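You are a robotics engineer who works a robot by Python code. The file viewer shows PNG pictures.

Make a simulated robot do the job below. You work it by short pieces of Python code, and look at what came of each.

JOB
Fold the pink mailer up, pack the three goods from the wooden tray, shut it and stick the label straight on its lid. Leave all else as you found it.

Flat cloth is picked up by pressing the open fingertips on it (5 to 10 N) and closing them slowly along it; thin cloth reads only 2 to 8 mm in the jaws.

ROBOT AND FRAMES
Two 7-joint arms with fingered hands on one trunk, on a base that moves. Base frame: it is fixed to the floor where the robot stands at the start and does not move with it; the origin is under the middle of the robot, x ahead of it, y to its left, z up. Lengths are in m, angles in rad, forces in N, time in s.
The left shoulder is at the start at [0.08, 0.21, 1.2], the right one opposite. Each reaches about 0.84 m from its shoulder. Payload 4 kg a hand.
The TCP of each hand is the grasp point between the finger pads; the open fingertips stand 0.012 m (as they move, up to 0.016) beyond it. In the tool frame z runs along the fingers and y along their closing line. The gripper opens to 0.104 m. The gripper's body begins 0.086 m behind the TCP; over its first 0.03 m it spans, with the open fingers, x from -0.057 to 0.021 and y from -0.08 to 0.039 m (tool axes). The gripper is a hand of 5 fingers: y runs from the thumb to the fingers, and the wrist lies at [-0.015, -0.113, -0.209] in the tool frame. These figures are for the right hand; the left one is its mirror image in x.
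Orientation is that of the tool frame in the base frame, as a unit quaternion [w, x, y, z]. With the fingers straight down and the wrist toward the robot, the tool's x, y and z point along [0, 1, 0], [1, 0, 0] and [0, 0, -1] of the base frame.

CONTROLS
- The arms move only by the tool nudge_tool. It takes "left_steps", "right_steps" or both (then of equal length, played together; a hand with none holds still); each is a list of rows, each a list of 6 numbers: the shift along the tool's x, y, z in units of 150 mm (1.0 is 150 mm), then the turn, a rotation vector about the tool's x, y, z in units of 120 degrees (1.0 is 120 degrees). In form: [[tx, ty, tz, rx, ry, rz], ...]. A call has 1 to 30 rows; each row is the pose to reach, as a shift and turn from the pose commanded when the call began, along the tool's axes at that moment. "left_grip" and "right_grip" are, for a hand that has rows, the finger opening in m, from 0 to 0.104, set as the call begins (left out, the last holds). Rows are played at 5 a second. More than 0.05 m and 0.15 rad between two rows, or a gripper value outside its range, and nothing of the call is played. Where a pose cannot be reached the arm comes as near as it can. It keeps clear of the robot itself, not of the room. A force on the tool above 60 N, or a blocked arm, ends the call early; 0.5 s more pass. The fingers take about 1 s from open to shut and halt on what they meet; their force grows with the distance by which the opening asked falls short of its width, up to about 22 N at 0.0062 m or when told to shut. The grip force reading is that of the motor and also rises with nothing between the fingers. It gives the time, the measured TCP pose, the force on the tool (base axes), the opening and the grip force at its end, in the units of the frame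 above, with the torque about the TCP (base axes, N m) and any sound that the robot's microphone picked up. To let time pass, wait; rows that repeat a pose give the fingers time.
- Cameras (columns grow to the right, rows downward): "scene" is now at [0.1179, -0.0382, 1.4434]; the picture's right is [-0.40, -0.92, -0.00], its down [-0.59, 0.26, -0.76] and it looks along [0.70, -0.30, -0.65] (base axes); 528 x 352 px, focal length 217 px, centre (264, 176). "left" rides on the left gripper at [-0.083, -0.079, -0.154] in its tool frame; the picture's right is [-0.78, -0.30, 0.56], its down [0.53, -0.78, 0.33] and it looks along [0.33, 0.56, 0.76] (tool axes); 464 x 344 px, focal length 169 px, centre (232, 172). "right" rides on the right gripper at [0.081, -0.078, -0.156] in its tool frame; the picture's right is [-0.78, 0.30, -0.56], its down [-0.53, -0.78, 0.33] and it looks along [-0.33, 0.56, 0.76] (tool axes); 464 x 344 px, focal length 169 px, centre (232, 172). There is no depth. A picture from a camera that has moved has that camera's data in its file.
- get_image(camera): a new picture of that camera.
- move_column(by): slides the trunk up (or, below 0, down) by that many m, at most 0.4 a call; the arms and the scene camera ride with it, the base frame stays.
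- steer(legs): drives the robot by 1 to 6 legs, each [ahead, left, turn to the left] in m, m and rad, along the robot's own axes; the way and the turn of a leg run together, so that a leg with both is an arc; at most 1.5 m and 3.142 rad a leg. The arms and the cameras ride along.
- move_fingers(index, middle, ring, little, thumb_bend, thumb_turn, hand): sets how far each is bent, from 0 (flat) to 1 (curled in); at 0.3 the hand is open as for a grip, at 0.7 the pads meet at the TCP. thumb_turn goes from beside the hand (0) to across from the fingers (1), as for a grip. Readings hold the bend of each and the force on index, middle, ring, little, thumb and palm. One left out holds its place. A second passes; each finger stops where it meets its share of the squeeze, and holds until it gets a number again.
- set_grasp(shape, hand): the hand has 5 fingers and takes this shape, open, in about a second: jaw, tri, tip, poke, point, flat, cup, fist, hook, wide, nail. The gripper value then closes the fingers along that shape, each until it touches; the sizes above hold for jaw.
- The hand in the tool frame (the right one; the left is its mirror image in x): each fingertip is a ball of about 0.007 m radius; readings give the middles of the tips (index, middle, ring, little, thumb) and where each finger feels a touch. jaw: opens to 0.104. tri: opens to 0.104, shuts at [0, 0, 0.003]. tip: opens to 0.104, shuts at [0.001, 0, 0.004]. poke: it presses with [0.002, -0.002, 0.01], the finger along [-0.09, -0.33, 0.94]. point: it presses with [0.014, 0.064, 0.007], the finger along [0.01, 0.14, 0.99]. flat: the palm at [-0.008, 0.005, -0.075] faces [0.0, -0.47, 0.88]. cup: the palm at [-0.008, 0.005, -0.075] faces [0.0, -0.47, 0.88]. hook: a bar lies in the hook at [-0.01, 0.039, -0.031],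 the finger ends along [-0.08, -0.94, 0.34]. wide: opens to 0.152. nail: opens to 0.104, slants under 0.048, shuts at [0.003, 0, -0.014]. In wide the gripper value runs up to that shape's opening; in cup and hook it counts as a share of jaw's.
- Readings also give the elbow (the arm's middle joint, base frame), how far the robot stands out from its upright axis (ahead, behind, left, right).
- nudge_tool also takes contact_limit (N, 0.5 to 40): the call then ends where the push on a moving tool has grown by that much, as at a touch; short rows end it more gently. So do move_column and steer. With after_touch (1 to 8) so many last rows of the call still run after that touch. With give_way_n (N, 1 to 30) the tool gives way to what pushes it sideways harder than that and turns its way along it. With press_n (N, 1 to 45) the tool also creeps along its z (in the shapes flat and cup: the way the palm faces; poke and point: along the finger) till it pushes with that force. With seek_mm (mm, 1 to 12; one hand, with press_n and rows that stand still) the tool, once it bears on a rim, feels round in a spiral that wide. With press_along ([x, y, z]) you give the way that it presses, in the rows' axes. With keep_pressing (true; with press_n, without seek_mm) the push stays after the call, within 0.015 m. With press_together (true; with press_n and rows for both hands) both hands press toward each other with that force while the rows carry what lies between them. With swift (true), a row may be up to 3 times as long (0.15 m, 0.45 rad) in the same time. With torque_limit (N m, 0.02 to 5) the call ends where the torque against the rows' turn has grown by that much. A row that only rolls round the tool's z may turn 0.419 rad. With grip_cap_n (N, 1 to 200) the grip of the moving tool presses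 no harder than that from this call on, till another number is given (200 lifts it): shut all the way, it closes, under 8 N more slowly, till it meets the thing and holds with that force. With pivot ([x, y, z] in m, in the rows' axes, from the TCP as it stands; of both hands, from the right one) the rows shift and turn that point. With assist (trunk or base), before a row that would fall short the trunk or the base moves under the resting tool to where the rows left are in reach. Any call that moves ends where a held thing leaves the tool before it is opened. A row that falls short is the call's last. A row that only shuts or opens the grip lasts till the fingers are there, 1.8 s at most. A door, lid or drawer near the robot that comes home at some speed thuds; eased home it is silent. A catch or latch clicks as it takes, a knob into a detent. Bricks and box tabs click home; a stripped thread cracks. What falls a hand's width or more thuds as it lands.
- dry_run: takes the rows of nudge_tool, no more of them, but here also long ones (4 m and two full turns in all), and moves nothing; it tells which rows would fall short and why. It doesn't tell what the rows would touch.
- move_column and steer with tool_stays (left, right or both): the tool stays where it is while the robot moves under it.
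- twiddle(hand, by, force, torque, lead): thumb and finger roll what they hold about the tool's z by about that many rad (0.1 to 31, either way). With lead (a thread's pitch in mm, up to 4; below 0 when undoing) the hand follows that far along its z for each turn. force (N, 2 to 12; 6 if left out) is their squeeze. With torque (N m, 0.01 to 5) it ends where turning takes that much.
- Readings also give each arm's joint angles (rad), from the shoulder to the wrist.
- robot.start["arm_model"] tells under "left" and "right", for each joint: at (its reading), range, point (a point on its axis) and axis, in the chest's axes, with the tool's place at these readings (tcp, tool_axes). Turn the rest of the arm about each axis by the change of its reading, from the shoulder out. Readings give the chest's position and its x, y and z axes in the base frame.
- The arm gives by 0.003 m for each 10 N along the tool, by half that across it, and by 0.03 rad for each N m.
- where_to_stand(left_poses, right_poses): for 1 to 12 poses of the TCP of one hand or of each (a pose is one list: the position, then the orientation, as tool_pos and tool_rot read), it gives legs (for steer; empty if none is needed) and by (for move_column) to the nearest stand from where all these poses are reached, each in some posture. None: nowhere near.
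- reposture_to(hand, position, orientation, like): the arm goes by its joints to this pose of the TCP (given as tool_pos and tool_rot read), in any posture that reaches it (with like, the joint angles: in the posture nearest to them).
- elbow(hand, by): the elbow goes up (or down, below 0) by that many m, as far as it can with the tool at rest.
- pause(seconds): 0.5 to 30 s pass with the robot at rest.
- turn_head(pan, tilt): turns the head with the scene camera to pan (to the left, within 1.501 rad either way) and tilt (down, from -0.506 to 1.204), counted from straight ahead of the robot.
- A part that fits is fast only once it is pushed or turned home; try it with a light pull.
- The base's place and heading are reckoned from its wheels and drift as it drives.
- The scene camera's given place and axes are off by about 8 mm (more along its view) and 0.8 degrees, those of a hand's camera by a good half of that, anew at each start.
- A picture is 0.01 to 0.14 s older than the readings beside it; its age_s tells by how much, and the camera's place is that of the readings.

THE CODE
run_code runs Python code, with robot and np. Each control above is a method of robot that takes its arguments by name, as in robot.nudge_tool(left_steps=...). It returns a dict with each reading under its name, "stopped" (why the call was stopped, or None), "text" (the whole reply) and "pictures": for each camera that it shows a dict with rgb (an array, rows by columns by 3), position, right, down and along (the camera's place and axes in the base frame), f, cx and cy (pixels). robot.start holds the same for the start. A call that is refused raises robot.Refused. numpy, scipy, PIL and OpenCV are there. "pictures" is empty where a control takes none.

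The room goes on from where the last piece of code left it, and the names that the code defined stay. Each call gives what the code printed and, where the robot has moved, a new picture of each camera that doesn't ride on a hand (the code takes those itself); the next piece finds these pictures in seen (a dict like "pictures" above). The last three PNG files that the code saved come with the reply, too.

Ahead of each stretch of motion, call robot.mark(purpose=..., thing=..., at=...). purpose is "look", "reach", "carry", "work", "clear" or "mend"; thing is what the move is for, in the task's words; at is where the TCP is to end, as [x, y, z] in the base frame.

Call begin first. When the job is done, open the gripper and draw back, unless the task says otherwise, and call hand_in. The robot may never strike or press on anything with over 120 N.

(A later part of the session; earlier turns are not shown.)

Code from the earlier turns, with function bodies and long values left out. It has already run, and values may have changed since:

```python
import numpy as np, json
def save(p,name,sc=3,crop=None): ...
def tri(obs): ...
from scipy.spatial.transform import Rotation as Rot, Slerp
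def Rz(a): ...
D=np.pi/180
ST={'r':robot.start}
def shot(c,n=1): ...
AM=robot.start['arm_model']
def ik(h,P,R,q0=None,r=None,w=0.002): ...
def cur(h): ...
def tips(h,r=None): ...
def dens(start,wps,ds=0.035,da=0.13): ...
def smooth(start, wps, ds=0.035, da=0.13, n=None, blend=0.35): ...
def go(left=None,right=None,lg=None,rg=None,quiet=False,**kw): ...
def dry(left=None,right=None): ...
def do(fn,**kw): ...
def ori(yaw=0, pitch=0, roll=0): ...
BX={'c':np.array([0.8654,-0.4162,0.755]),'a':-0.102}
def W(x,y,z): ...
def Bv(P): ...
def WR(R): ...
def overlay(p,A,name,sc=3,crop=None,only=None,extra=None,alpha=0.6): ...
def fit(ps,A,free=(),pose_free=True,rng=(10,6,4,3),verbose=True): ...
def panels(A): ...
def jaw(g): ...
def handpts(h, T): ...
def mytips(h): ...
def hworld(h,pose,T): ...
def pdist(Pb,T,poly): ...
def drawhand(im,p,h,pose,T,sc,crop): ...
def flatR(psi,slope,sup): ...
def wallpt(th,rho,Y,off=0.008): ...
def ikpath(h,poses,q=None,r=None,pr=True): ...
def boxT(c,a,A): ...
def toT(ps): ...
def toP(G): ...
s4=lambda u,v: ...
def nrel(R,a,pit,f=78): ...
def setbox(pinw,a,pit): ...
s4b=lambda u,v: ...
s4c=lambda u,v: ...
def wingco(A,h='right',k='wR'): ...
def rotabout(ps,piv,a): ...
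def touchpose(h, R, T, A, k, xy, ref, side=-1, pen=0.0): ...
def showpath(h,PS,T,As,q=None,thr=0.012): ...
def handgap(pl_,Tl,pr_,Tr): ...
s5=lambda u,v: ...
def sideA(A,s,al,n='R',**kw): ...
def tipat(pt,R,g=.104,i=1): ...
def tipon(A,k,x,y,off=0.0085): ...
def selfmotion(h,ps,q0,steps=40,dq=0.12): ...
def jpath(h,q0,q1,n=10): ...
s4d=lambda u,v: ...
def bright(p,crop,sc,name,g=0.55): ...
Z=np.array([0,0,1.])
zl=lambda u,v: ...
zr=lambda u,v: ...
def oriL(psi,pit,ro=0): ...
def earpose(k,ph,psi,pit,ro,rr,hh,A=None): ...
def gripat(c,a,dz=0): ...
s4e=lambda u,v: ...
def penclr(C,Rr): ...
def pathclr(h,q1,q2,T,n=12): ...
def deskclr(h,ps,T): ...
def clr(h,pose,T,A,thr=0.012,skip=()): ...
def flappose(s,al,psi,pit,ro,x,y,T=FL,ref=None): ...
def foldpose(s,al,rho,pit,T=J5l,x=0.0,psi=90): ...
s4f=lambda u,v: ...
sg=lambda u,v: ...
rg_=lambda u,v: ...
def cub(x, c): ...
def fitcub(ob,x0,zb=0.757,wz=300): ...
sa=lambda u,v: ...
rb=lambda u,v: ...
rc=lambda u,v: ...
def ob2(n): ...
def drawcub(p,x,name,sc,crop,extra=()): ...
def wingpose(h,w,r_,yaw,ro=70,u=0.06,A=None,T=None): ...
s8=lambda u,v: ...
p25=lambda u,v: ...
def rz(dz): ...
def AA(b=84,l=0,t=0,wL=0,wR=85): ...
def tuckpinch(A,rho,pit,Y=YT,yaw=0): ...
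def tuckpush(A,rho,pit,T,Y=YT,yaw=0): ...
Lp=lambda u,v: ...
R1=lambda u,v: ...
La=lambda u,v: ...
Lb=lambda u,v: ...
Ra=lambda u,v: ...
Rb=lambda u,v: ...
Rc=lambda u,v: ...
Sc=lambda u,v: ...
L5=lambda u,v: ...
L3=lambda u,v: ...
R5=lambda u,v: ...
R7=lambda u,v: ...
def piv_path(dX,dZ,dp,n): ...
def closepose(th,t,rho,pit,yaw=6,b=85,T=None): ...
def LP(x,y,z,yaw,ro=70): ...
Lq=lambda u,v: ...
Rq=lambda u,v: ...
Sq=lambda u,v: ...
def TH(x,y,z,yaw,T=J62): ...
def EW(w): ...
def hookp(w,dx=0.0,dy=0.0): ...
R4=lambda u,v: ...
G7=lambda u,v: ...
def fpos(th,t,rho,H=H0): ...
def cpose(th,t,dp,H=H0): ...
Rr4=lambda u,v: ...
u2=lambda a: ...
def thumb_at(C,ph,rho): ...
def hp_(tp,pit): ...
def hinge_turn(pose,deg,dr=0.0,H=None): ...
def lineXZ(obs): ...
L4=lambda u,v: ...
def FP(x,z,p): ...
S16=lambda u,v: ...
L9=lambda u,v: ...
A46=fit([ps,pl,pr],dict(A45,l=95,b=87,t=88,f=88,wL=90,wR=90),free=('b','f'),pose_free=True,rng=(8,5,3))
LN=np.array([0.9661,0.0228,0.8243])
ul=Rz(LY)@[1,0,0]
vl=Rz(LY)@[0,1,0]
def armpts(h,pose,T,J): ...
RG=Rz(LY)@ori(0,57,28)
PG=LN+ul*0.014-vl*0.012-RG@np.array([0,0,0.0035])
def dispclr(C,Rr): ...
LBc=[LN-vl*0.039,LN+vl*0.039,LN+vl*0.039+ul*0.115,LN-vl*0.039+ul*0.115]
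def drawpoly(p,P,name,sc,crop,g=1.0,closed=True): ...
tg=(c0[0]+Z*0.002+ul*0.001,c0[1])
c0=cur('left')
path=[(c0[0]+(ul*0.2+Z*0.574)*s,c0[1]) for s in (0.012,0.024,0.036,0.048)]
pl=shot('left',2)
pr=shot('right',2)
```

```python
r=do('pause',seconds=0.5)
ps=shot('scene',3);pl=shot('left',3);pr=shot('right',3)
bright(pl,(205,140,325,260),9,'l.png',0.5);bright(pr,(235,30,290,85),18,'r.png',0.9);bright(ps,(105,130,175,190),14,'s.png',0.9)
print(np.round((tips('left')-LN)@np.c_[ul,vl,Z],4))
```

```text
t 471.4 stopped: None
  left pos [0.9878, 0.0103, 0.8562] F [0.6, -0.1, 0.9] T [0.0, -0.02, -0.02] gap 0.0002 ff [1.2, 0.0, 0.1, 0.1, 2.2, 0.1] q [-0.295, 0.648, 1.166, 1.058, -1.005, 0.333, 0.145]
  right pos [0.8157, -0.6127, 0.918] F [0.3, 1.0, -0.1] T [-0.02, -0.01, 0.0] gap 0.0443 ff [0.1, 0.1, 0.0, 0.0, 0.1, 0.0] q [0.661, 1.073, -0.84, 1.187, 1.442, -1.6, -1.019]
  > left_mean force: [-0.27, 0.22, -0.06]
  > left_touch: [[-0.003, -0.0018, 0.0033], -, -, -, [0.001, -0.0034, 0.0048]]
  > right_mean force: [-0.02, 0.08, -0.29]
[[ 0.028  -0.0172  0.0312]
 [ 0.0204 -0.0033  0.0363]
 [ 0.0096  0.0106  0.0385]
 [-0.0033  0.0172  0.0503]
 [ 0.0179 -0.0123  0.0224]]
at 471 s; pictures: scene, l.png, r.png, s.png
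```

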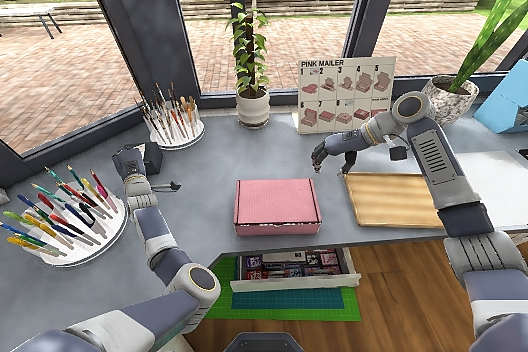

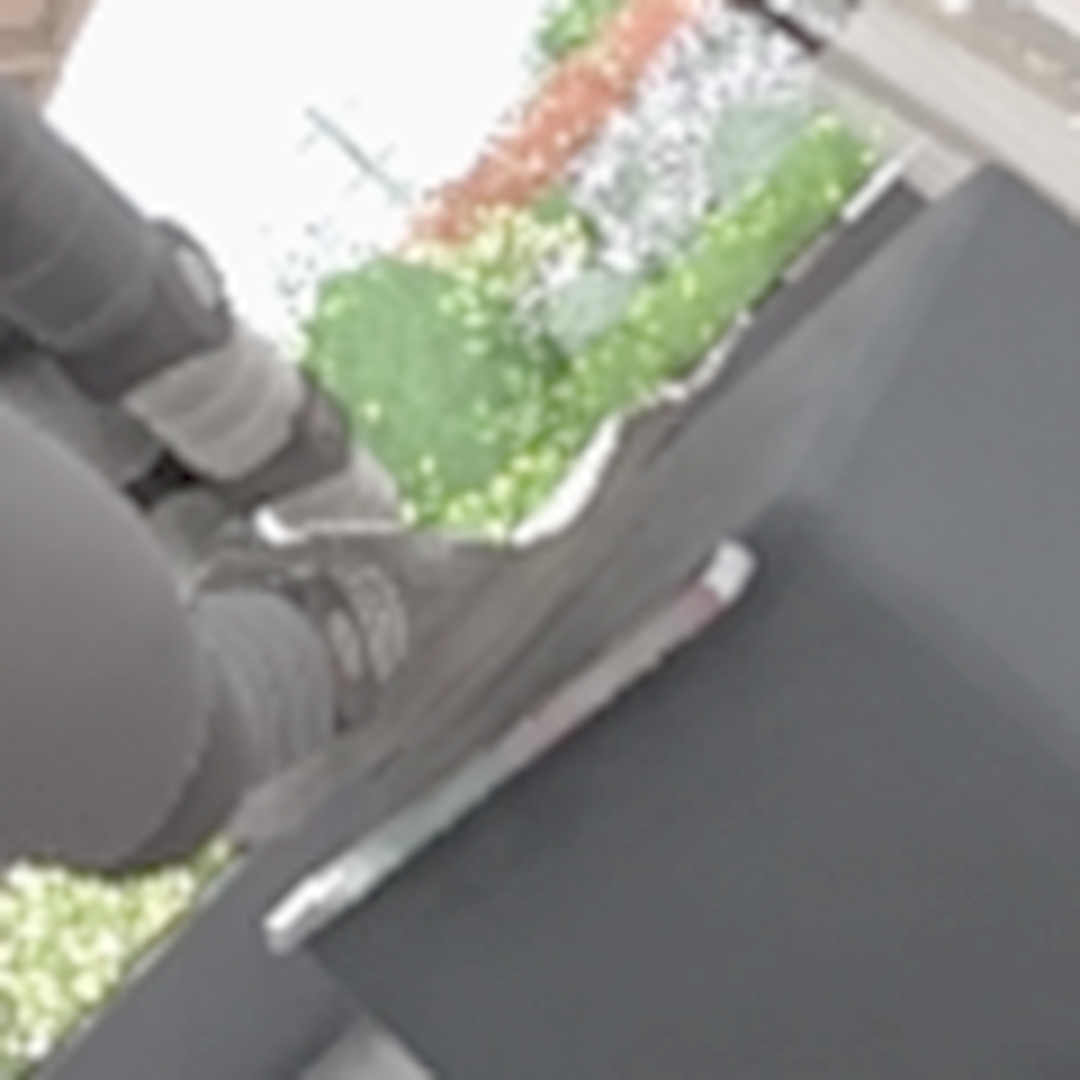

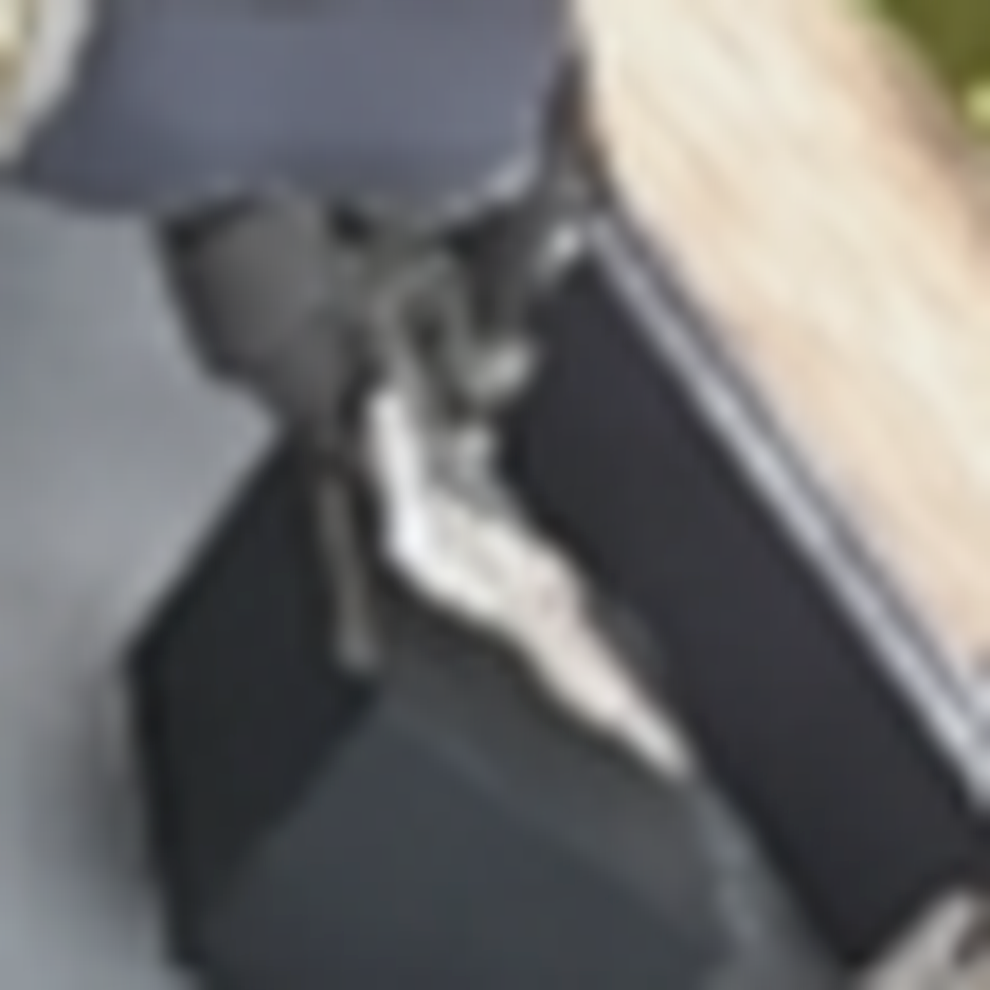

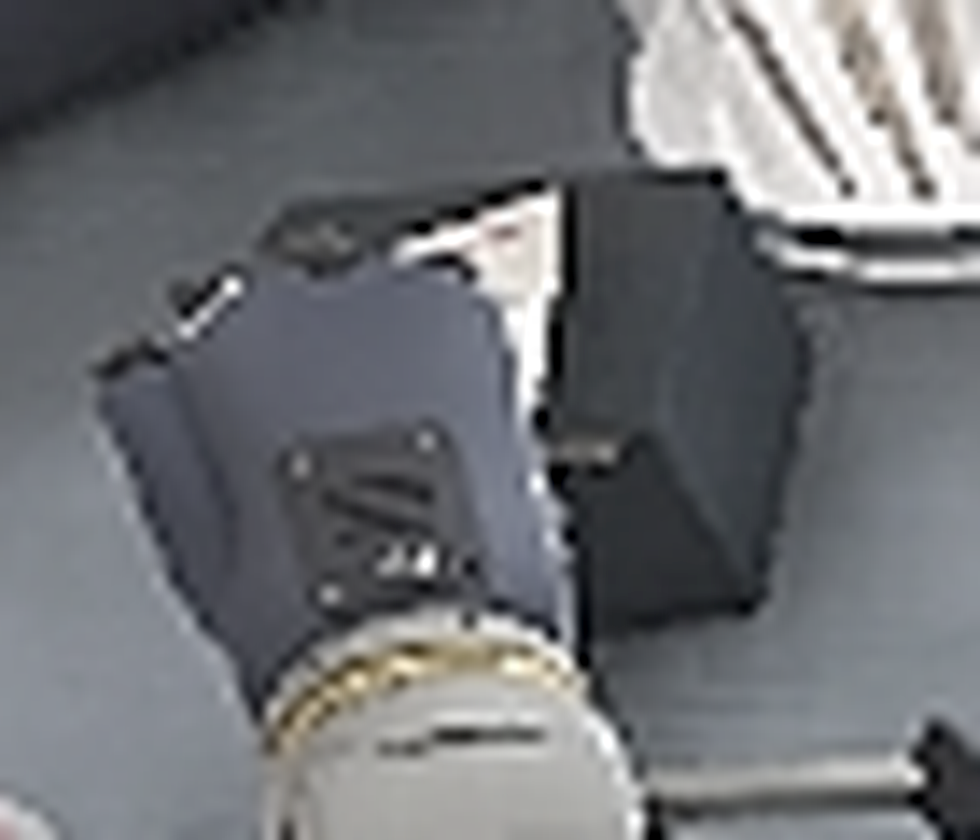

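```python
import inspect
print(BX, A46)
print(cur('left'),cur('right'))
print(ST['r']['text'])
```

```text
{'c': array([ 0.795 , -0.4615,  0.7515]), 'a': np.float64(-0.05609135988051959)} {'f': 86.7, 'b': 86.6, 'l': 95, 'wR': 90, 'pitch': 0, 'z': 0, 'sR': 90, 'sL': 90, 't': 88, 'ebR': 90, 'efR': 90, 'pR': 90.0, 'iR': 90.0, 'ebL': 90, 'efL': 90, 'pL': 90.0, 'iL': 90.0, 'wL': 90, 'roll': 0}
(array([0.9878, 0.0103, 0.8562]), array([[-0.446 ,  0.5457,  0.7094],
       [ 0.8577,  0.0343,  0.5129],
       [ 0.2556,  0.8373, -0.4834]])) (array([ 0.8157, -0.6127,  0.918 ]), array([[-0.9519,  0.3059,  0.015 ],
       [ 0.3061,  0.9484,  0.0826],
       [ 0.011 ,  0.0832, -0.9965]]))
clock: 471.4
left_tool_pos: [0.9878, 0.0103, 0.8562]
left_tool_rot: [0.162, 0.501, 0.701, 0.482]
left_ft_force: [0.6, -0.1, 0.9]
left_mean force: [-0.27, 0.22, -0.06]
left_wrist_torque: [0.0, -0.02, -0.02]
left_finger_gap: 0.0002
left_finger_force: 3.1
left_shape: jaw
left_bend: [0.71, 0.71, 0.72, 0.72, 0.69, 1.0]
left_finger forces: [1.2, 0.0, 0.1, 0.1, 2.2, 0.1]
left_fingertips: [[-0.006, 0.0033, 0.0039], [0.0105, 0.0034, 0.0024], [0.0276, -0.0006, -0.0001], [0.0416, 0.0022, -0.0122], [0.0001, -0.0096, 0.003]]
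left_touch: [[-0.003, -0.0018, 0.0033], -, -, -, [0.001, -0.0034, 0.0048]]
left_joint angles: [-0.295, 0.648, 1.166, 1.058, -1.005, 0.333, 0.145]
left_elbow: [0.5257, -0.2604, 0.9077]
right_tool_pos: [0.8157, -0.6127, 0.918]
right_tool_rot: [0.001, 0.155, 0.987, 0.042]
right_ft_force: [0.3, 1.0, -0.1]
right_mean force: [-0.02, 0.08, -0.29]
right_wrist_torque: [-0.02, -0.01, 0.0]
right_finger_gap: 0.0443
right_finger_force: 0.0
right_shape: jaw
right_bend: [0.53, 0.53, 0.53, 0.53, 0.53, 1.0]
right_finger forces: [0.1, 0.1, 0.0, 0.0, 0.1, 0.0]
right_fingertips: [[0.0058, 0.0294, 0.0043], [-0.011, 0.029, 0.0031], [-0.0277, 0.0303, -0.0003], [-0.043, 0.0316, -0.0124], [0.0004, -0.0311, 0.0032]]
right_joint angles: [0.661, 1.073, -0.84, 1.187, 1.442, -1.6, -1.019]
right_elbow: [0.5192, -0.7813, 0.9973]
trunk travel left (down, up): [-0.526, 0.314]
robot x, y, heading: [0.2718, -0.3834, -0.077]
stands out: [0.701, 0.27, 0.485, 0.451]
chest position: [0.2788, -0.3823, 1.1506]
chest axes: [[0.997, -0.0774, -0.0031], [0.0774, 0.997, 0.0003], [0.0031, -0.0006, 1.0]]
head pan, tilt: [0.002, 0.85]
at 471 s; pictures: none, as the robot has not moved
```

```python
ps=shot('scene',3); pl=shot('left',3); pr=shot('right',3)
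save(ps,'s.png',2); save(pl,'l.png',2); save(pr,'r.png',2)
```

```text
at 471 s; pictures: s.png, l.png, r.png
```

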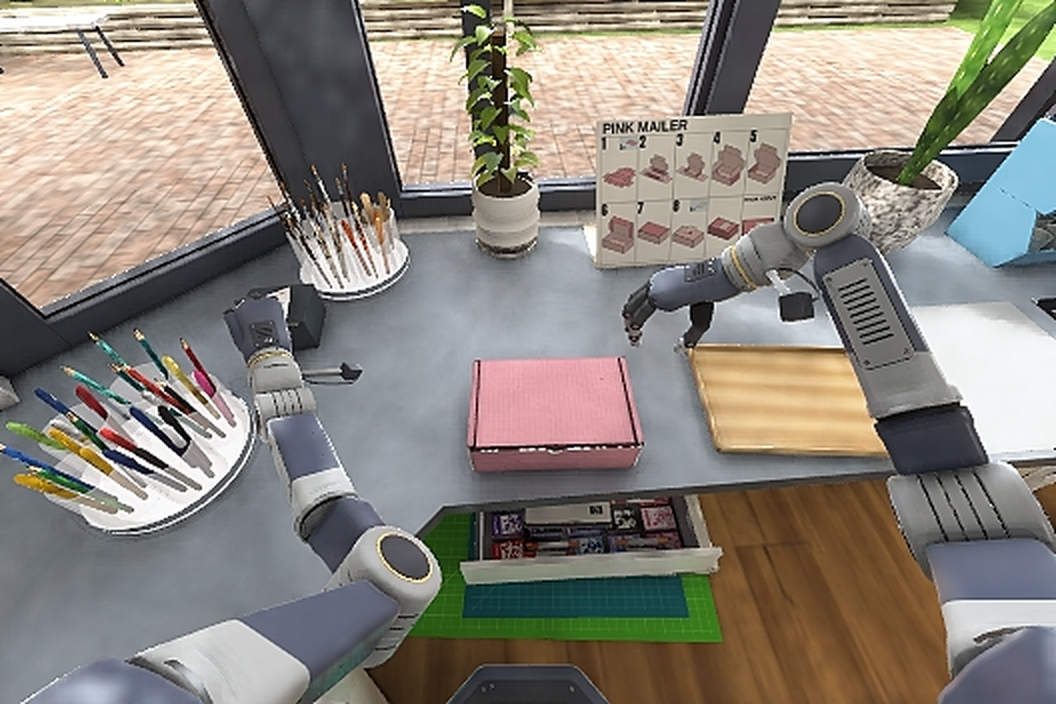

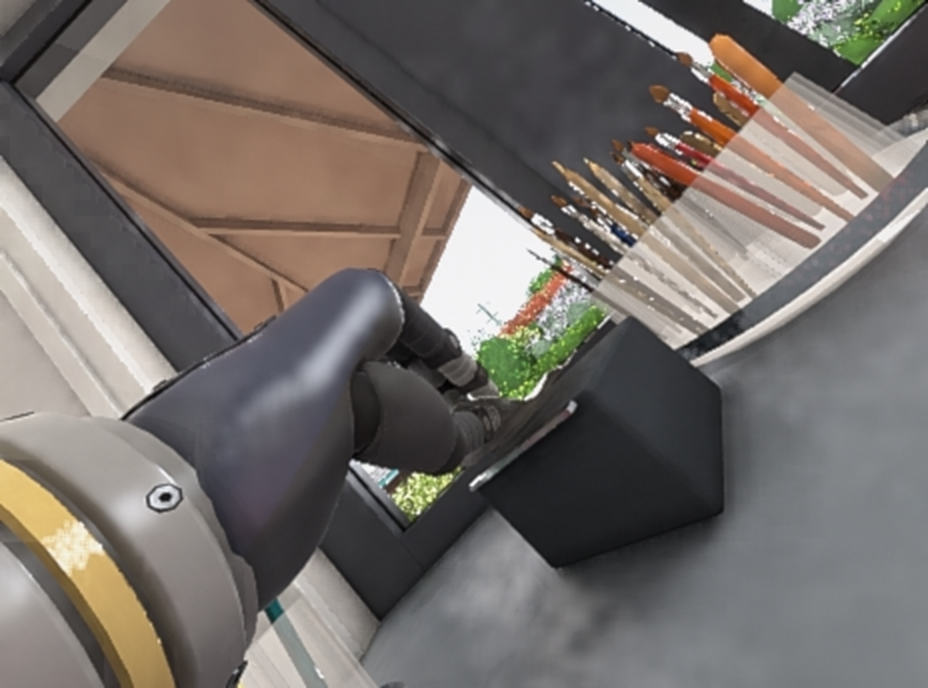

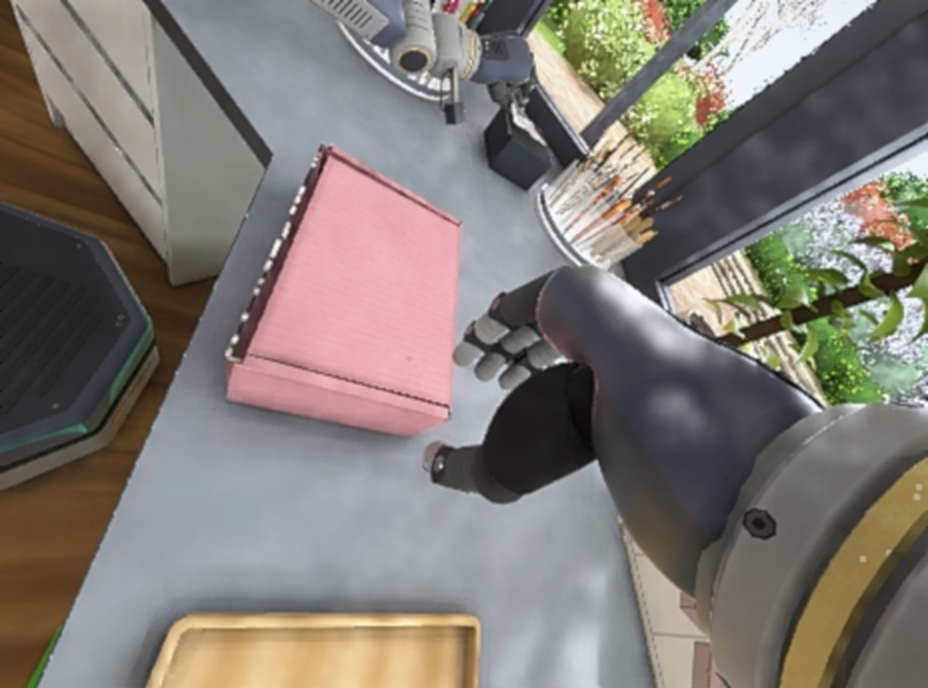

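```python
bright(ps,(100,130,180,190),12,'s.png',0.8); bright(pl,(210,140,340,270),7,'l.png',0.6); bright(pr,(225,10,305,100),10,'r.png',0.8)
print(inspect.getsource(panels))
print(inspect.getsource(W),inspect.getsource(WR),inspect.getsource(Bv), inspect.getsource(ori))
```

```text
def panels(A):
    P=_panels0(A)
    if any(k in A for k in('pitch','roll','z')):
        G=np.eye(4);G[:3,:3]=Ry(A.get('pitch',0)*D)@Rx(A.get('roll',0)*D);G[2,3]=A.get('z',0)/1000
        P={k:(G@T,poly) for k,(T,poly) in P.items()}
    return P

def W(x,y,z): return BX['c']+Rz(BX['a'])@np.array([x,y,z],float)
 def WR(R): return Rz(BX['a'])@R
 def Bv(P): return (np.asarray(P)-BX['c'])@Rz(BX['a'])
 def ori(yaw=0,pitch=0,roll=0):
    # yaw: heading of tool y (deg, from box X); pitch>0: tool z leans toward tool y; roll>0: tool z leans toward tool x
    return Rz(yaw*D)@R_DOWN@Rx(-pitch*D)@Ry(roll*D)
at 471 s; pictures: s.png, l.png, r.png
```

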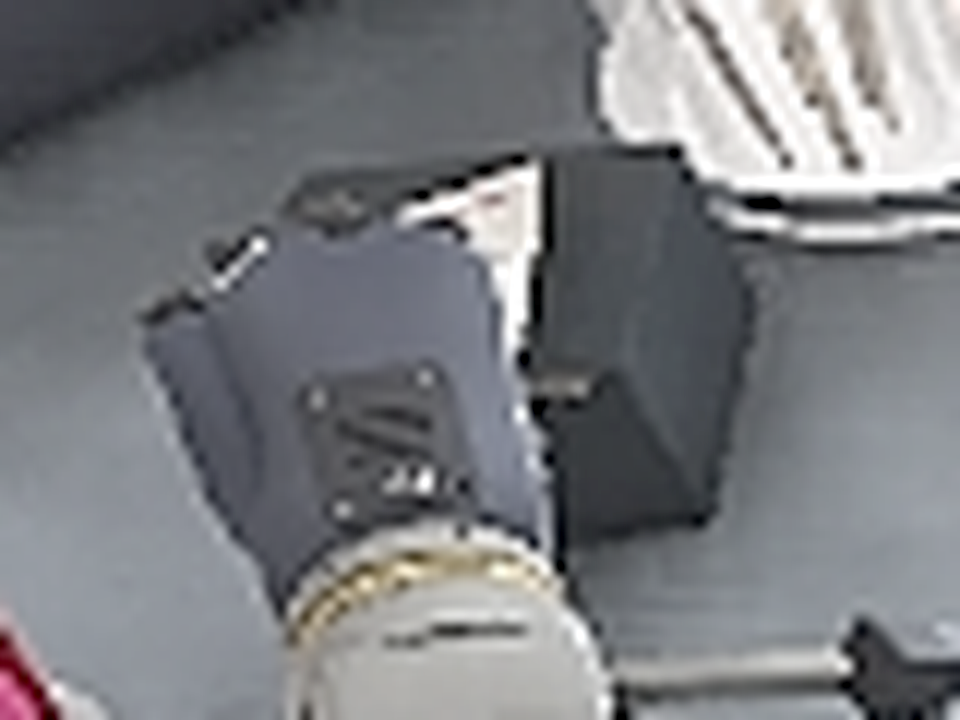

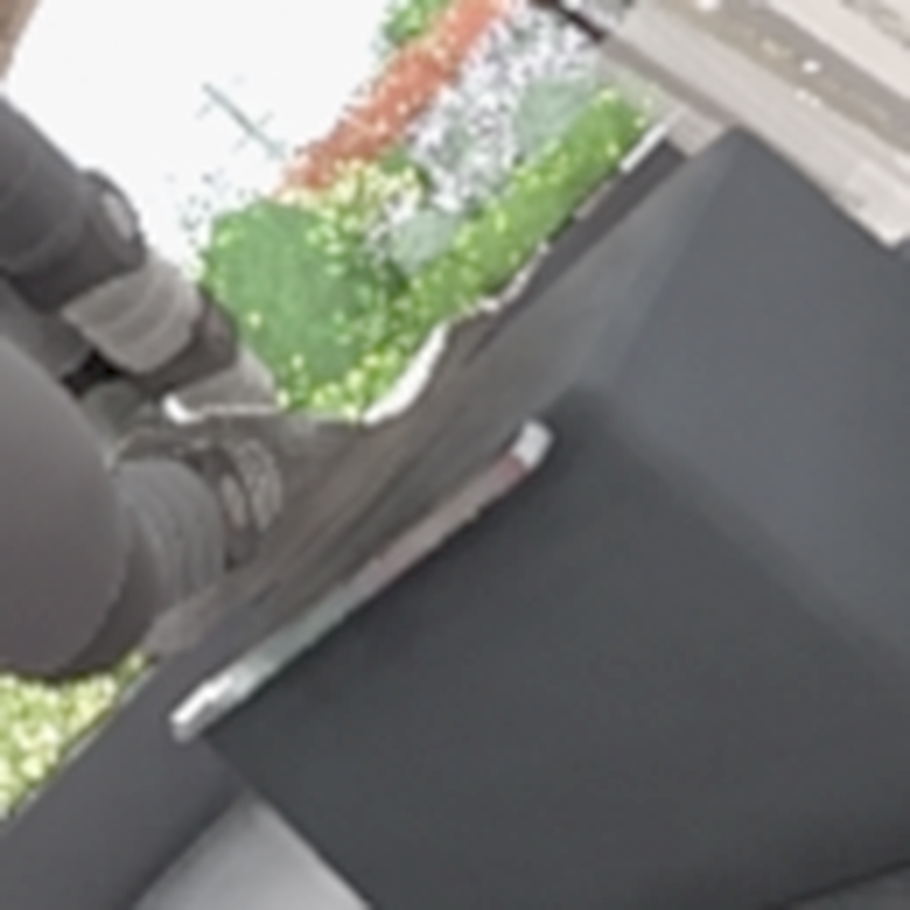

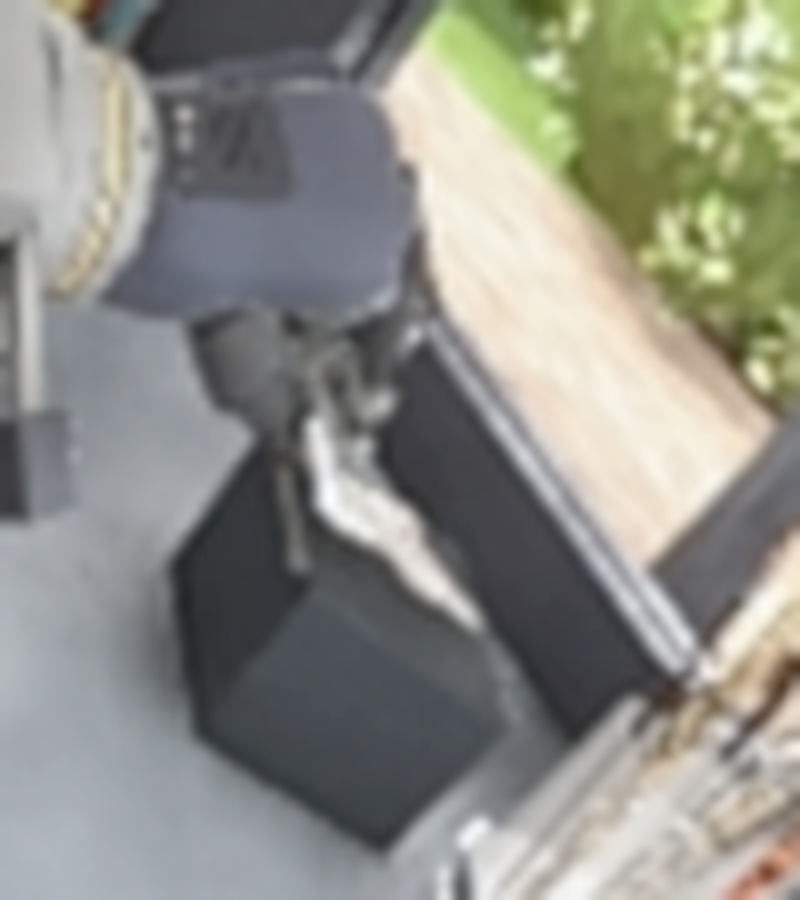

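```python
A46b=dict(A46);A46b['l']=91.5
print({k:A46[k] for k in A46})
BX0=dict(BX)
import copy
overlay(ps,A46,'s.png',6,(220,165,340,245))
```

```text
{'f': 86.7, 'b': 86.6, 'l': 95, 'wR': 90, 'pitch': 0, 'z': 0, 'sR': 90, 'sL': 90, 't': 88, 'ebR': 90, 'efR': 90, 'pR': 90.0, 'iR': 90.0, 'ebL': 90, 'efL': 90, 'pL': 90.0, 'iL': 90.0, 'wL': 90, 'roll': 0}
at 471 s; pictures: s.png
```

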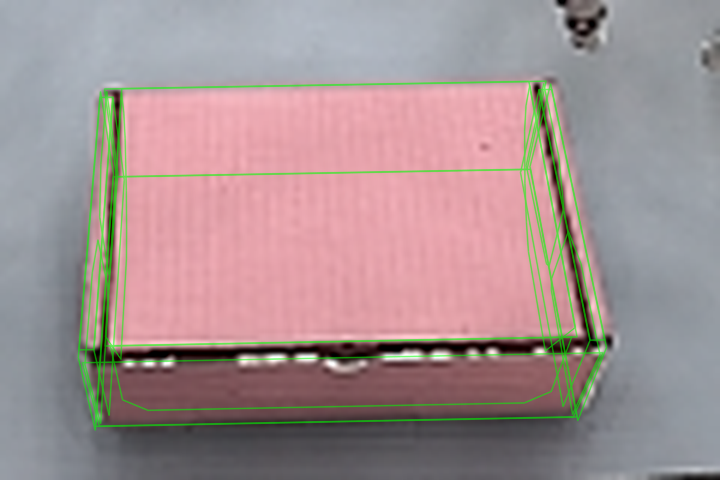

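```python
c0=BX['c'].copy();a0=BX['a']
for pp in ([ps],[pr],[ps,pr]):
    BX['c']=c0.copy();BX['a']=a0
    A47=fit(pp,A46,free=('l',),rng=(4,3,2))
Xb=Rz(BX['a'])@np.array([1.,0,0]);Yb=Rz(BX['a'])@np.array([0,1.,0])
overlay(ps,A47,'s.png',6,(220,165,340,245),only=('l','f'))
overlay(pr,A47,'r.png',5,(100,60,250,230),only=('l','f','sR'))
p0=cur('left')
RP=WR(ori(0,57,28))
wps=[(p0[0]+[-0.01,-0.015,0.055],p0[1]),(np.array([0.90,-0.20,0.94]),Rz(-2*D)@p0[1]),(W(-0.043,-0.033,0.18),RP)]
path=smooth(p0,wps,ds=0.03)
q=None;T=mytips('left')
for P_,R_ in path:
    q,e,J=ik('left',P_,R_,q);C,Rr=armpts('left',(P_,R_),T,J)
    print(P_.round(3),q.round(2),round(e,4),'pen',round(penclr(C,Rr),3),'disp',round(dispclr(C,Rr),3),handgap((P_,R_),T,cur('right'),mytips('right')))
dry(left=path)
```

```text
fit [ 0.7943 -0.4623  0.7515] -2.51 {'l': 95.0} n [368] med 0.47
fit [ 0.7961 -0.4603  0.7515] -3.02 {'l': 95.0} n [296] med 0.29
fit [ 0.7957 -0.4608  0.7515] -2.78 {'l': 95.0} n [380, 296] med 0.5
[0.983 0.003 0.882] [-0.34  0.61  1.1   1.17 -1.02  0.22  0.22] 0.0 pen 0.027 disp 0.031 ('cam', 'm5', 391)
[ 0.977 -0.007  0.905] [-0.37  0.57  1.02  1.27 -1.02  0.12  0.28] 0.0 pen 0.035 disp 0.054 ('cam', 'm5', 377)
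[ 0.968 -0.029  0.915] [-0.48  0.56  1.08  1.35 -1.01  0.07  0.27] 0.0 pen 0.05 disp 0.066 ('cam', 'm5', 355)
[ 0.958 -0.055  0.919] [-0.64  0.58  1.22  1.42 -1.01  0.07  0.22] 0.0 pen 0.067 disp 0.075 ('cam', 'm5', 330)
[ 0.947 -0.081  0.922] [-0.8   0.62  1.36  1.47 -1.02  0.09  0.16] 0.0 pen 0.086 disp 0.089 ('cam', 'm5', 304)
[ 0.937 -0.107  0.926] [-0.93  0.69  1.49  1.52 -1.03  0.11  0.09] 0.0 pen 0.105 disp 0.108 ('cam', 'i5', 278)
[ 0.926 -0.134  0.93 ] [-1.04  0.77  1.6   1.56 -1.04  0.15  0.01] 0.0 pen 0.123 disp 0.13 ('cam', 'i5', 253)
[ 0.916 -0.16   0.934] [-1.13  0.86  1.7   1.59 -1.04  0.21 -0.07] 0.0 pen 0.143 disp 0.152 ('cam', 'i5', 229)
[ 0.905 -0.186  0.938] [-1.21  0.95  1.78  1.62 -1.03  0.26 -0.16] 0.0 pen 0.164 disp 0.175 ('cam', 'i5', 205)
[ 0.894 -0.212  0.939] [-1.28  1.03  1.85  1.63 -1.02  0.33 -0.25] 0.0 pen 0.185 disp 0.198 ('cam', 'i5', 184)
[ 0.881 -0.238  0.939] [-1.34  1.11  1.92  1.64 -1.    0.4  -0.33] 0.0 pen 0.207 disp 0.222 ('cam', 'i5', 165)
[ 0.868 -0.263  0.938] [-1.39  1.18  1.98  1.63 -0.97  0.48 -0.4 ] 0.0 pen 0.23 disp 0.246 ('cam', 'i5', 149)
[ 0.855 -0.288  0.937] [-1.44  1.24  2.03  1.62 -0.95  0.55 -0.48] 0.0 pen 0.253 disp 0.271 ('cam', 'i5', 136)
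[ 0.842 -0.314  0.937] [-1.48  1.29  2.08  1.6  -0.92  0.62 -0.55] 0.0 pen 0.277 disp 0.297 ('cam', 'i5', 127)
[ 0.829 -0.339  0.936] [-1.52  1.34  2.12  1.58 -0.89  0.7  -0.61] 0.0 pen 0.301 disp 0.323 ('cam', 'i6', 122)
[ 0.816 -0.365  0.935] [-1.55  1.38  2.15  1.54 -0.87  0.77 -0.68] 0.0 pen 0.326 disp 0.35 ('cam', 'i6', 123)
[ 0.803 -0.39   0.934] [-1.58  1.41  2.18  1.49 -0.84  0.84 -0.74] 0.0 pen 0.351 disp 0.376 ('cam', 'i7', 128)
[ 0.79  -0.415  0.934] [-1.6   1.44  2.21  1.44 -0.82  0.91 -0.79] 0.0 pen 0.377 disp 0.403 ('i1', 'i4', 120)
[ 0.777 -0.441  0.933] [-1.62  1.46  2.23  1.38 -0.8   0.98 -0.85] 0.0 pen 0.403 disp 0.431 ('i3', 'i4', 104)
[ 0.764 -0.466  0.932] [-1.63  1.47  2.25  1.31 -0.78  1.05 -0.9 ] 0.0 pen 0.429 disp 0.458 ('i4', 'i4', 89)
[ 0.751 -0.492  0.932] [-1.64  1.47  2.27  1.23 -0.76  1.12 -0.95] 0.0 pen 0.455 disp 0.485 ('i5', 'i4', 78)
DRY every row is in reach
left fingertips at the last pose, as now bent (base frame): [[0.759, -0.495, 0.932], [0.752, -0.48, 0.937], [0.742, -0.466, 0.939], [0.729, -0.458, 0.951], [0.749, -0.489, 0.924]]
at 471 s; pictures: scene, s.png, r.png
```

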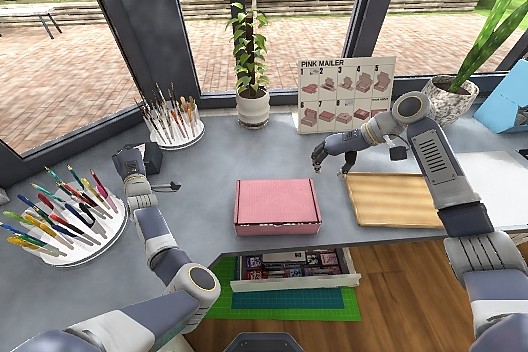

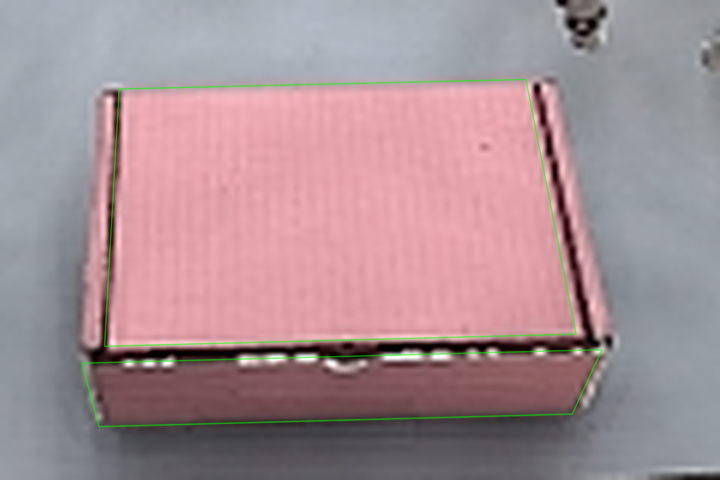

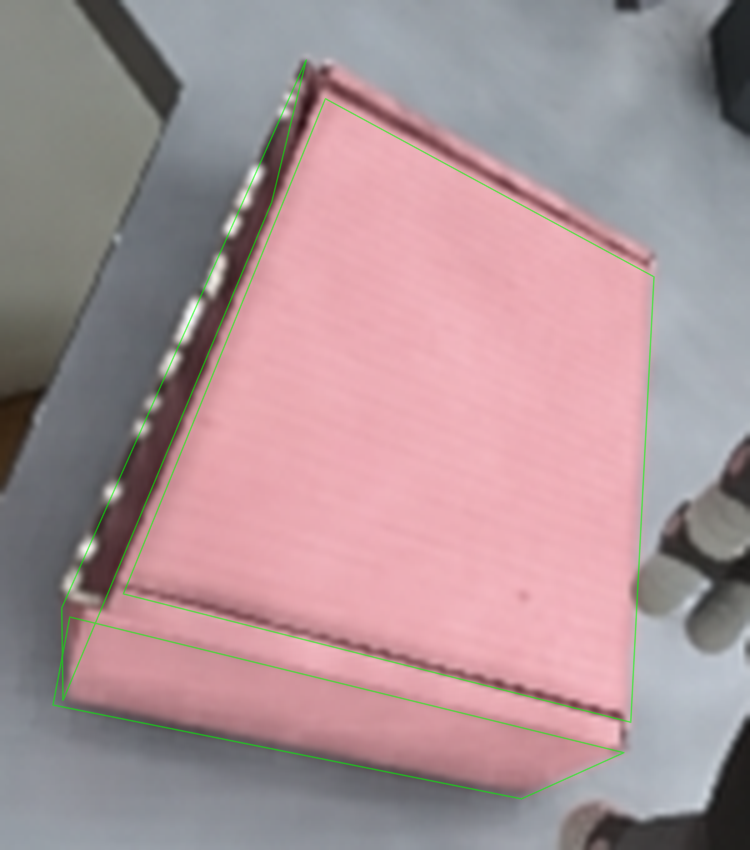

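```python
robot.mark(purpose='carry',thing='label',at=[float(v) for v in W(-0.043,-0.033,0.11).round(3)])
first=dens(p0,[path[0],path[1],path[2]],0.014,0.1)
r=go(left=first)
ps=shot('scene',3); pl=shot('left',3); pr=shot('right',3)
bright(ps,(95,115,195,190),10,'s.png',0.8); bright(pl,(200,120,350,280),6,'l.png',0.6); bright(pr,(225,0,315,100),9,'r.png',0.8)
print(r['left_finger forces'],r['left_fingertips'],r['left_touch'])
```

```text
t 473.1 stopped: None
  left pos [0.9691, -0.0283, 0.9163] F [-0.1, 0.6, 1.3] T [0.01, 0.02, -0.05] gap 0.0002 ff [1.7, 0.1, 0.2, 0.0, 2.3, 0.0] q [-0.473, 0.56, 1.077, 1.346, -1.007, 0.075, 0.264]
  right pos [0.8155, -0.613, 0.918] F [0.4, -0.3, -0.4] T [-0.02, -0.02, -0.02] gap 0.0443 ff [0.0, 0.0, 0.0, 0.1, 0.0, 0.0] q [0.661, 1.073, -0.84, 1.185, 1.442, -1.6, -1.019]
  > left_touch: [[-0.0028, -0.0017, 0.0035], -, -, -, [0.0007, -0.0022, 0.0034]]
  > left joints allow a turn about the tool's z of: [0.0, -5.236]
[1.7, 0.1, 0.2, 0.0, 2.3, 0.0] [[-0.0062, 0.0027, 0.0035], [0.0107, 0.0021, 0.0029], [0.0276, -0.0006, -0.0001], [0.0416, 0.0022, -0.0122], [0.0003, -0.0088, 0.002]] [[-0.0028, -0.0017, 0.0035], None, None, None, [0.0007, -0.0022, 0.0034]]
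at 473 s; pictures: scene, s.png, l.png, r.png
```

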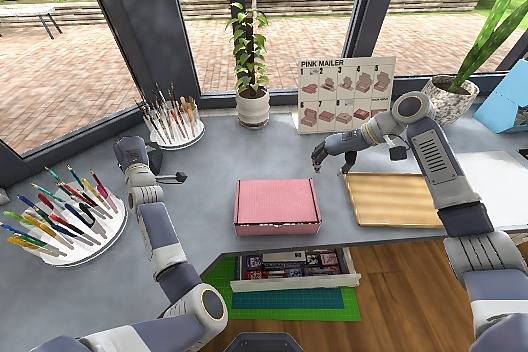

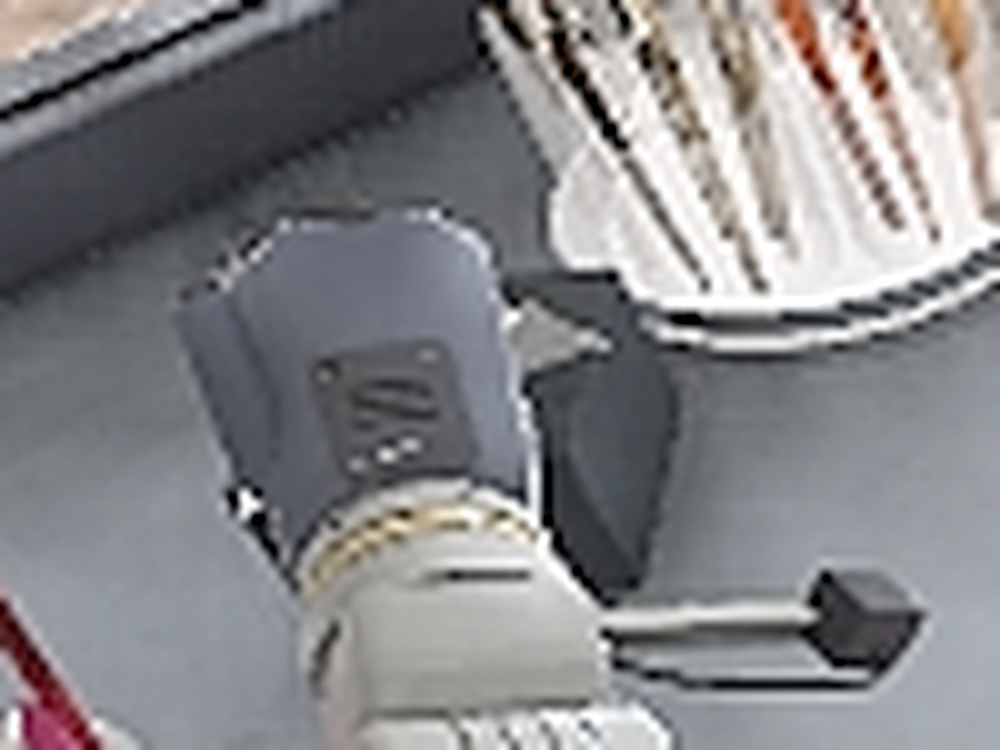

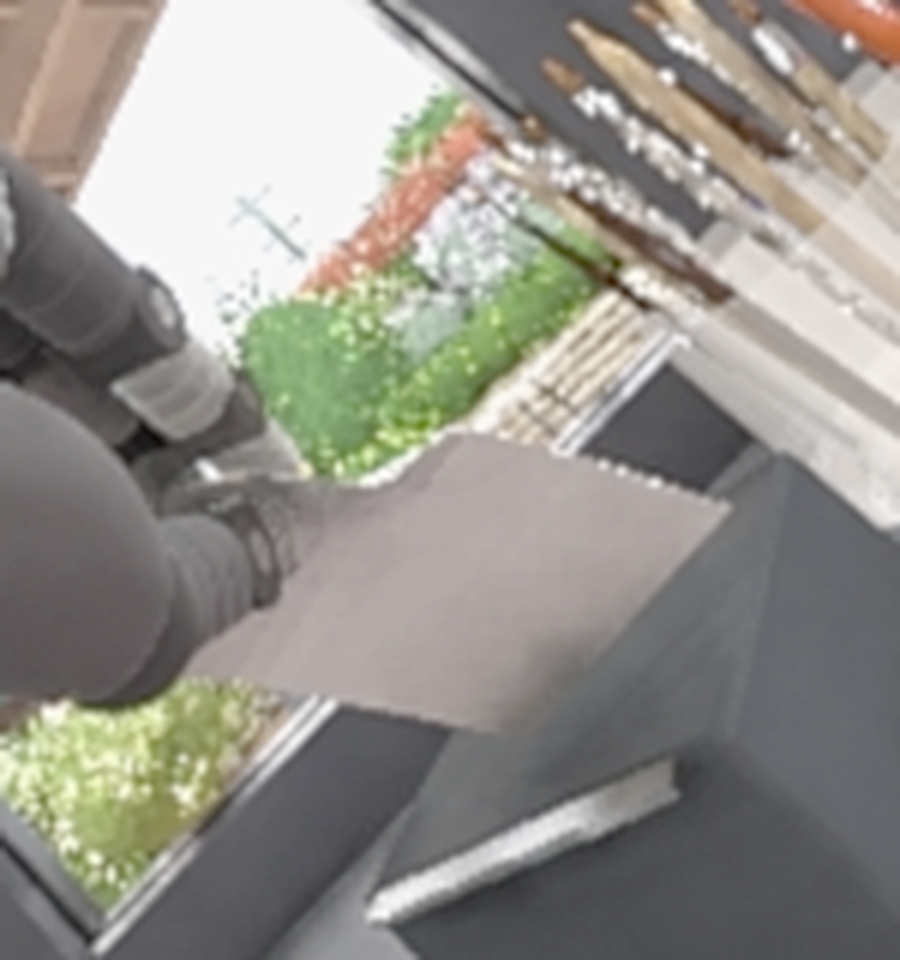

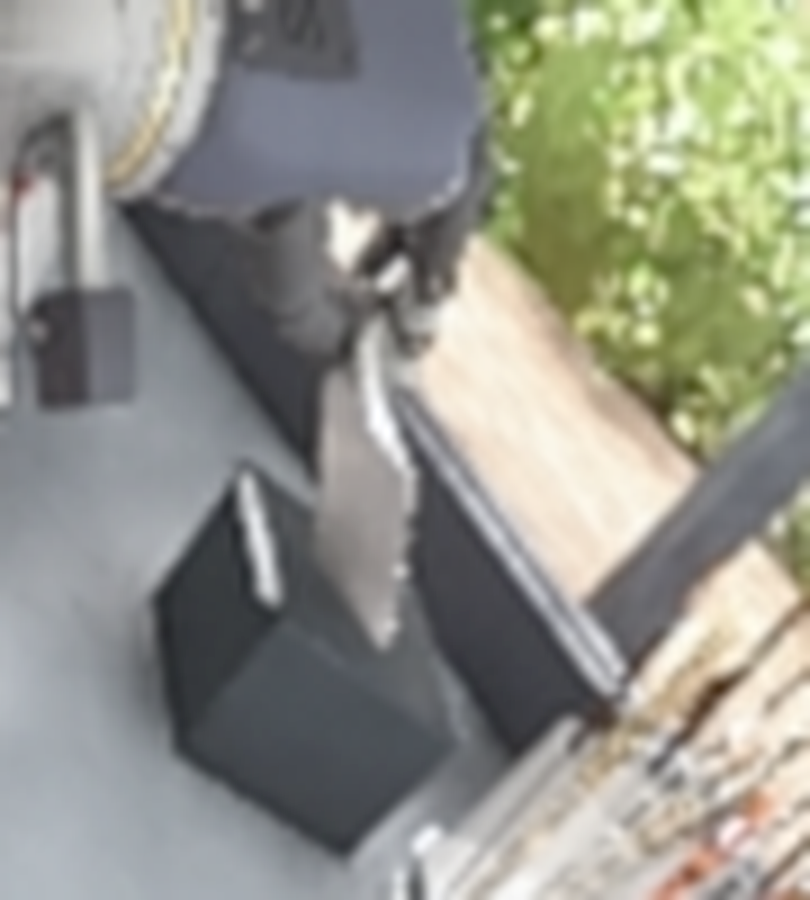

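```python
FR=tri([(pl,321.3,204.2),(pr,268,72),(ps,156.2,149.5)]);print(FR)
FL=tri([(pl,285.8,242.5),(pr,260,61.1)]);print(FL)
print(tri([(pl,321.3,204.2),(pr,268,72)]))
KR=tri([(pl,200+452/6,120+432/6),(pr,225+413/9,478/9)]);print(KR)
print(cur('left')[0])
```

```text
(array([ 1.0382, -0.0505,  0.846 ]), array([0.0024, 0.0017, 0.0009]))
(array([1.0189, 0.0222, 0.8331]), array([0.0016, 0.0016]))
(array([ 1.0364, -0.053 ,  0.8467]), array([0.0019, 0.0019]))
(array([ 1.0025, -0.0472,  0.8958]), array([0.0015, 0.0015]))
[ 0.9691 -0.0283  0.9163]
at 473 s; pictures: none, as the robot has not moved
```

```python
p0=cur('left')
hx=FL[0]-FR[0];hx/=np.linalg.norm(hx);HT=p0[1].T@hx;print('hinge in tool',HT)
def align(a,b):
    v=np.cross(a,b);s=np.linalg.norm(v);return Rot.from_rotvec(v/s*np.arctan2(s,a@b)).as_matrix()
Ral=align(hx,Yb)
T=mytips('left')
def Rpl(dp): return Rot.from_rotvec(Yb*dp*D).as_matrix()@Ral@p0[1]
for dp in(-15,-10,-5,0,5,10):
    R_=Rpl(dp)
    for z in(0.10,):
        P_=W(-0.043,-0.033,z)
        q,e,J=ik('left',P_,R_,[-0.85,0.46,-0.45,1.03,-1.53,-1.62,1.46])
        q2,e2,J2=ik('left',P_,R_,[-1.64,1.47,2.27,1.23,-0.76,1.12,-0.95])
        print(dp,(Rz(-BX['a'])@R_).T.round(2).tolist(),clr('left',(P_,R_),T,A47,0.03));print('   ',q.round(2),round(e,4),J[3].round(2),q2.round(2),round(e2,4),J2[3].round(2),J2[5].round(2))
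print(AM['left']['range'])
```

```text
hinge in tool [ 0.887  -0.2472  0.39  ]
Traceback (most recent call last):
  File "code156", line 6, in clr
    o=_clr0(h,pose,T,A,thr,skip);o.pop('desk',None);n,d=deskclr(h,pose,T)
  File "code58", line 35, in clr
    C,Rr,N=hworld(h,pose,T);Pb=Bv(C);o={}
           ~~~~~~^^^^^^^^^^
  File "code58", line 29, in hworld
    C,Rr,N=handpts(h,T);return pose[0]+C@pose[1].T,Rr,N
           ~~~~~~~^^^^^
  File "code58", line 10, in handpts
    L=np.linalg.norm(FL[i]-MCP[i]);v=T[i]-MCP[i];d=np.linalg.norm(v);u=v/d
                     ~~~~~^~~~~~~
ValueError: operands could not be broadcast together with shapes (2,) (3,)
at 473 s; pictures: none, as the robot has not moved
```

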